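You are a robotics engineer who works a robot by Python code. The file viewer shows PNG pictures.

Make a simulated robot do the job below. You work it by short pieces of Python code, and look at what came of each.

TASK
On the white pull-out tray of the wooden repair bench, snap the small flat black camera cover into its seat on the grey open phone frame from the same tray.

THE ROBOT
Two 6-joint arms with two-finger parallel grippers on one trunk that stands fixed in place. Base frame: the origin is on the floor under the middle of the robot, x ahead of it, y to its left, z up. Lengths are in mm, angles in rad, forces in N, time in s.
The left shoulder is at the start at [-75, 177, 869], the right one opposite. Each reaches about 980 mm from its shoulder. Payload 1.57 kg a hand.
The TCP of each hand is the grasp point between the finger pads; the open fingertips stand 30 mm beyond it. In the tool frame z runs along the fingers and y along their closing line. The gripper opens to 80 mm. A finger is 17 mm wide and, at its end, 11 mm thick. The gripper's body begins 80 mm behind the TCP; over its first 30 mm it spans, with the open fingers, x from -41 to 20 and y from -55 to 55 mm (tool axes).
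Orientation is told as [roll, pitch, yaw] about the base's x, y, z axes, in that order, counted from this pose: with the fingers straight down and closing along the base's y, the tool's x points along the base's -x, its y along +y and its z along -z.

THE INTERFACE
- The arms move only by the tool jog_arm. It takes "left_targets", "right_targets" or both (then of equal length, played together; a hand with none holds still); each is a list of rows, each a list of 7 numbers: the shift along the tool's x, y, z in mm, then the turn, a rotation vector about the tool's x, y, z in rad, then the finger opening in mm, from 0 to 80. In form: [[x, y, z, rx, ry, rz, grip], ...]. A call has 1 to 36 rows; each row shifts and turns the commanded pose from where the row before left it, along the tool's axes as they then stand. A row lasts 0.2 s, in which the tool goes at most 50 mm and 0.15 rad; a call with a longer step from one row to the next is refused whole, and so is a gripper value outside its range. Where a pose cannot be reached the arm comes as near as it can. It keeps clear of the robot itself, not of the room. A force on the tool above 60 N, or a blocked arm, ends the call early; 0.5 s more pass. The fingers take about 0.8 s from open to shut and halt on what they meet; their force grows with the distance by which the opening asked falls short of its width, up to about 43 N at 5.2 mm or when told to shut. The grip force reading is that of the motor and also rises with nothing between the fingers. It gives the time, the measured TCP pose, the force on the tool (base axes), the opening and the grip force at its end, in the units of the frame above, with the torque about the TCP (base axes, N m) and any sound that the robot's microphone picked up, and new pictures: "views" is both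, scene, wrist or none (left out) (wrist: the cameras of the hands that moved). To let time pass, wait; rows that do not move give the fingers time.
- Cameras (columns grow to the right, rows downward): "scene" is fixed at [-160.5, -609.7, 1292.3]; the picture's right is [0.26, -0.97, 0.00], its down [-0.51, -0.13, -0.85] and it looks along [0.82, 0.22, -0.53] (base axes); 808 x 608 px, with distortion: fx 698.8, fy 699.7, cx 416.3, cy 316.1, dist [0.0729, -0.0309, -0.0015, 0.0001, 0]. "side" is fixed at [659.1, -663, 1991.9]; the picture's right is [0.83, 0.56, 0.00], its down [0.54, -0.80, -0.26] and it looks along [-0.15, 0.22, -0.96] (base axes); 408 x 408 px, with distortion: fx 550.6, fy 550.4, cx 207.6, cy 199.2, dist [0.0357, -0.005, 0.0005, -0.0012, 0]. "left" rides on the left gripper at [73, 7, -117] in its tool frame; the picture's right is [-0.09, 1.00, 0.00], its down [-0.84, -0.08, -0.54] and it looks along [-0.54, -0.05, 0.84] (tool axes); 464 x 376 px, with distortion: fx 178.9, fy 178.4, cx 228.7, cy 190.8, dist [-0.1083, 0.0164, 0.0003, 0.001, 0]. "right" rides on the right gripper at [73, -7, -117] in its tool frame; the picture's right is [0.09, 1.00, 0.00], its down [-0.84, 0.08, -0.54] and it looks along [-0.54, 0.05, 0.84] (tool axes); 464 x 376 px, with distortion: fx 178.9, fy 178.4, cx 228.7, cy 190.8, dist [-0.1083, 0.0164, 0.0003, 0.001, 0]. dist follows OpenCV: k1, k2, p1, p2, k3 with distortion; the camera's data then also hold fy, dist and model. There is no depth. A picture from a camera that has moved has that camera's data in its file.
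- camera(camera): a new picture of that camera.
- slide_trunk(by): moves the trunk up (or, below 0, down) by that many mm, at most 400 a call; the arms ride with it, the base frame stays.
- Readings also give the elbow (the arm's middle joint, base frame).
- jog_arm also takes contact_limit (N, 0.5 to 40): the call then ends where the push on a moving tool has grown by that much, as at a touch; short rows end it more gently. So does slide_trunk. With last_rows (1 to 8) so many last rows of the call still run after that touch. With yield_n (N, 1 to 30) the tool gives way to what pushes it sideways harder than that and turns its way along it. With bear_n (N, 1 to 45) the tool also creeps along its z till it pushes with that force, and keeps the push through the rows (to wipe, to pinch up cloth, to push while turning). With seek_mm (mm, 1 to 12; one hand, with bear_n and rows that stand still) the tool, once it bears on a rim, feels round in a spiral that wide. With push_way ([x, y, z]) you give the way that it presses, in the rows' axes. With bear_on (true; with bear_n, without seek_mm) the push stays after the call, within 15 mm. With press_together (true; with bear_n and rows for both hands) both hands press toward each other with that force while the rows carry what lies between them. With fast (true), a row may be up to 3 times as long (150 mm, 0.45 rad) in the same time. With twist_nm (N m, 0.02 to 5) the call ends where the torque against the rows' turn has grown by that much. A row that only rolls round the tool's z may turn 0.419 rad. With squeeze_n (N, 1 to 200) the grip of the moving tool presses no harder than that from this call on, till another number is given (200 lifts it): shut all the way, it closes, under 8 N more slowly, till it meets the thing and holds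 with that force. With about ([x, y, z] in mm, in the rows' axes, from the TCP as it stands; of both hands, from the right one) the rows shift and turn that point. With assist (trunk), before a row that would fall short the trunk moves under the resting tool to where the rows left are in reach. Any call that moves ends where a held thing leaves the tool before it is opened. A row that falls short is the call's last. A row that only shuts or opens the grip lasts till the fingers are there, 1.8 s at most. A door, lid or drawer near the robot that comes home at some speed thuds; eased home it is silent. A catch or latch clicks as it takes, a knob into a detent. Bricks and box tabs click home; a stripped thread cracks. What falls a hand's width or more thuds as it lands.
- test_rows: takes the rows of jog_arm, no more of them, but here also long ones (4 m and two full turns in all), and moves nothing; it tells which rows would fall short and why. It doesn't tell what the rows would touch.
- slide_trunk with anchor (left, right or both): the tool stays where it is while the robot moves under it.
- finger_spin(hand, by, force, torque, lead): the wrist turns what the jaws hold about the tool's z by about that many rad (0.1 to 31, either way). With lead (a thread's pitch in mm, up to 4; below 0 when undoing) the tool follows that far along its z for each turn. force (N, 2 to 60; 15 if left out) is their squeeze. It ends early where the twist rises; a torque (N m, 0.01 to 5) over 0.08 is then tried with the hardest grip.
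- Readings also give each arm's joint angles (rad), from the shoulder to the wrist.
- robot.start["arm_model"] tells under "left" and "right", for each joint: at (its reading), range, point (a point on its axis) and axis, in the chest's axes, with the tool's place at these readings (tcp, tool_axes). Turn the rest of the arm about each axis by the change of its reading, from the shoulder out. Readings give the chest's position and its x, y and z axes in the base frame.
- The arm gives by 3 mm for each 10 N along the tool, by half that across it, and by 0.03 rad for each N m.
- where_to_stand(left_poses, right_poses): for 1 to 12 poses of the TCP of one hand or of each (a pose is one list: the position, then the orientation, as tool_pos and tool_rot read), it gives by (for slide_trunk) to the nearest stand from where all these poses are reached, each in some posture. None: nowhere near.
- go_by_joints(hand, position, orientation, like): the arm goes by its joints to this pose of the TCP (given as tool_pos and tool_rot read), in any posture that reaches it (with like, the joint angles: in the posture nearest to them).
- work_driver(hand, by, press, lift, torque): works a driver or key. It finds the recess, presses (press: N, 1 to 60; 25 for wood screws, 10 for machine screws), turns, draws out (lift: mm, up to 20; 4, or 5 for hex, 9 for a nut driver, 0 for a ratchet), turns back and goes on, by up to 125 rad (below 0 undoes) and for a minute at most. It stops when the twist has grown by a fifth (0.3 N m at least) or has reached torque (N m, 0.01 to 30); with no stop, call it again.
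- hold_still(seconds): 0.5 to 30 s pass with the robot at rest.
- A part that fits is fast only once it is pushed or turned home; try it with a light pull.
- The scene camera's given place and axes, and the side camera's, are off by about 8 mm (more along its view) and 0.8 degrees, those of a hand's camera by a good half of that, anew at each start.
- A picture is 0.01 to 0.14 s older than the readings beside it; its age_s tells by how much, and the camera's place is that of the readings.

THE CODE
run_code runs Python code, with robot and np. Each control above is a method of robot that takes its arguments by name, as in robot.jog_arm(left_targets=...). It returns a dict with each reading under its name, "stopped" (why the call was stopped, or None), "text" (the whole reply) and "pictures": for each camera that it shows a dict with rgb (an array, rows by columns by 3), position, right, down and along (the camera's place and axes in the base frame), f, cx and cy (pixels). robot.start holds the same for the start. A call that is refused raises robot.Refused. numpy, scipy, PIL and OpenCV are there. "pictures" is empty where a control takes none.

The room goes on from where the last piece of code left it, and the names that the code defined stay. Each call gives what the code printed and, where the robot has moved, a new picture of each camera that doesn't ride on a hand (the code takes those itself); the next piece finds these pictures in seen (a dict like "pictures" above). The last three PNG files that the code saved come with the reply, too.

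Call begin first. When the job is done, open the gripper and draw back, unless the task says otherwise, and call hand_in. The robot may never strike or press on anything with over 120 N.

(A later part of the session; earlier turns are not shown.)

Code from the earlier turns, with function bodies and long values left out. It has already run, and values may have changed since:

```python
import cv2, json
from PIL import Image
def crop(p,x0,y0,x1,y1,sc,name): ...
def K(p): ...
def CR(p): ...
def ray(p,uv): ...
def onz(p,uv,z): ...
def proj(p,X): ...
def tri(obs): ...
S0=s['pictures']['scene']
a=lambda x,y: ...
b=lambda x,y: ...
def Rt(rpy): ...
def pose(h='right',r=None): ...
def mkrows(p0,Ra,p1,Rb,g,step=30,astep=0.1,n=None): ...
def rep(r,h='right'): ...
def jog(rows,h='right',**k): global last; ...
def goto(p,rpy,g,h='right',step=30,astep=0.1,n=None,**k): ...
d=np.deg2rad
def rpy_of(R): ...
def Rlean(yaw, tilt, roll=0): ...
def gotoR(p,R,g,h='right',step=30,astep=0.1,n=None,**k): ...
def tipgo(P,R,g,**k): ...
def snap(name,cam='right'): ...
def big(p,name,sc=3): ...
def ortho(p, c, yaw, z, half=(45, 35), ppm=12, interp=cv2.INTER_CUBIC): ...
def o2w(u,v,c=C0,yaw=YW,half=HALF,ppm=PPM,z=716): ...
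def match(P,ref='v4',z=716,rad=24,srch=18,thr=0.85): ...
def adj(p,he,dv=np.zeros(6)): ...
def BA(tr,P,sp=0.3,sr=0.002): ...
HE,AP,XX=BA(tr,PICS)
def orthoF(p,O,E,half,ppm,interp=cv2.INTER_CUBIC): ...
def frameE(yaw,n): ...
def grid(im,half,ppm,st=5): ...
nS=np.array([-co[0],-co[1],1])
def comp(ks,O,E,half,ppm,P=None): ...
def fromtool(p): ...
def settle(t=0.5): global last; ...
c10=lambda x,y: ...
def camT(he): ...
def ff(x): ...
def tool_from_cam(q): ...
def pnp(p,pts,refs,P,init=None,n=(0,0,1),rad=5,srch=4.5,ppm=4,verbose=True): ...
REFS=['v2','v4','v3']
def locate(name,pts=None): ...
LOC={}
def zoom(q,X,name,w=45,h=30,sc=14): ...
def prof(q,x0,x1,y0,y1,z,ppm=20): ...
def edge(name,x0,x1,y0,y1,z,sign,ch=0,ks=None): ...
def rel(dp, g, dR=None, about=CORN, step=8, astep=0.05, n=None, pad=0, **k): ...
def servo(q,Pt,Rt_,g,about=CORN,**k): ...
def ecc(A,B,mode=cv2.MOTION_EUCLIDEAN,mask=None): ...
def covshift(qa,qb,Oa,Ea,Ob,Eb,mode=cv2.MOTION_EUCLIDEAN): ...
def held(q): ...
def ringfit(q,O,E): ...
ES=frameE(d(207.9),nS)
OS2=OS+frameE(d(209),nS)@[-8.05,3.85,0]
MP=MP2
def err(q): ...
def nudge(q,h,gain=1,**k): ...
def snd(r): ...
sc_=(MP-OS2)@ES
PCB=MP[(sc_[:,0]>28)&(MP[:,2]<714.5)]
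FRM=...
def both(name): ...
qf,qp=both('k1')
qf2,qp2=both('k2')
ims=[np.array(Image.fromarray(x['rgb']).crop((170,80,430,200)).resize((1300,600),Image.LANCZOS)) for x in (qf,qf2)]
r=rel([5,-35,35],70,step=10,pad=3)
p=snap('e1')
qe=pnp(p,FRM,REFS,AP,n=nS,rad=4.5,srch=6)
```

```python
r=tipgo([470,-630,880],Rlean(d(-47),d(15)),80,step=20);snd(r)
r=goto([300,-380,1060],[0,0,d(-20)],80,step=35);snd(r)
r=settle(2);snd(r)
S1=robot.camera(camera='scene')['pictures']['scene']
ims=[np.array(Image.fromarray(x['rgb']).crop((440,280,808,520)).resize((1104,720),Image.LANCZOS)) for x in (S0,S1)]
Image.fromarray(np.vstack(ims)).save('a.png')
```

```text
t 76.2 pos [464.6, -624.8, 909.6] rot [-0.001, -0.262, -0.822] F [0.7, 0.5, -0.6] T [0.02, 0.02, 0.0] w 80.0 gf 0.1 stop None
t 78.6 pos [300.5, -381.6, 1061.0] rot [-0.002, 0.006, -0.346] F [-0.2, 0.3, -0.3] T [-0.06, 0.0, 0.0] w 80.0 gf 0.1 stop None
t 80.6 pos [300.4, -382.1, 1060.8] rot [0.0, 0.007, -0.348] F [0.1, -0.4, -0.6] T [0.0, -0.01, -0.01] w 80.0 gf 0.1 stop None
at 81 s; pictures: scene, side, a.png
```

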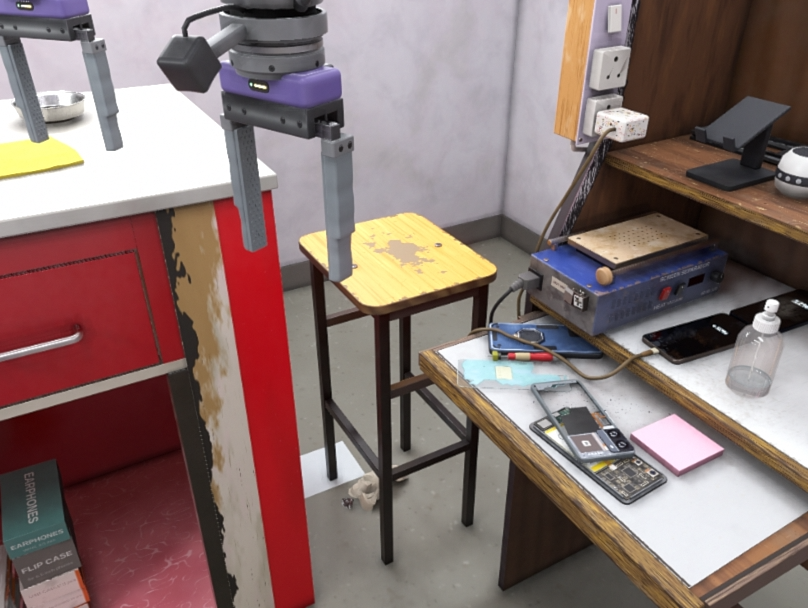

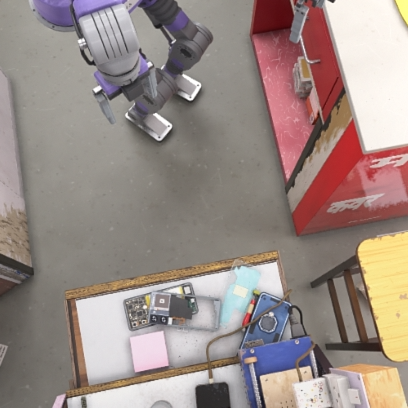

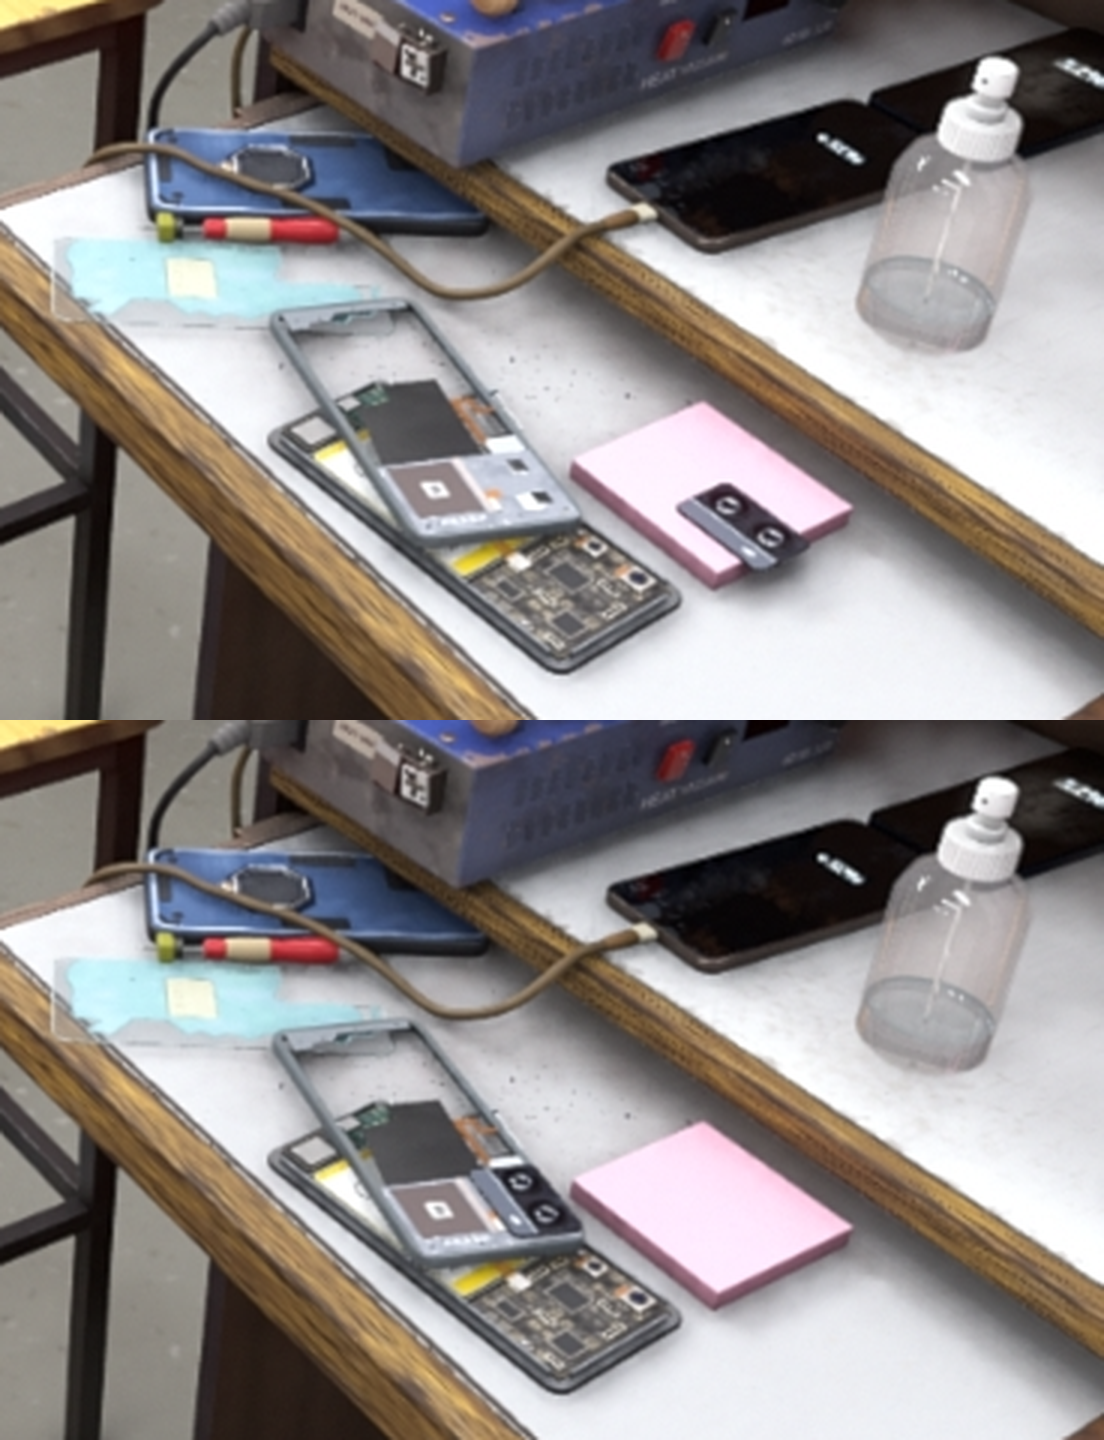

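Request:
hand_in()

```text
Handed in.
```

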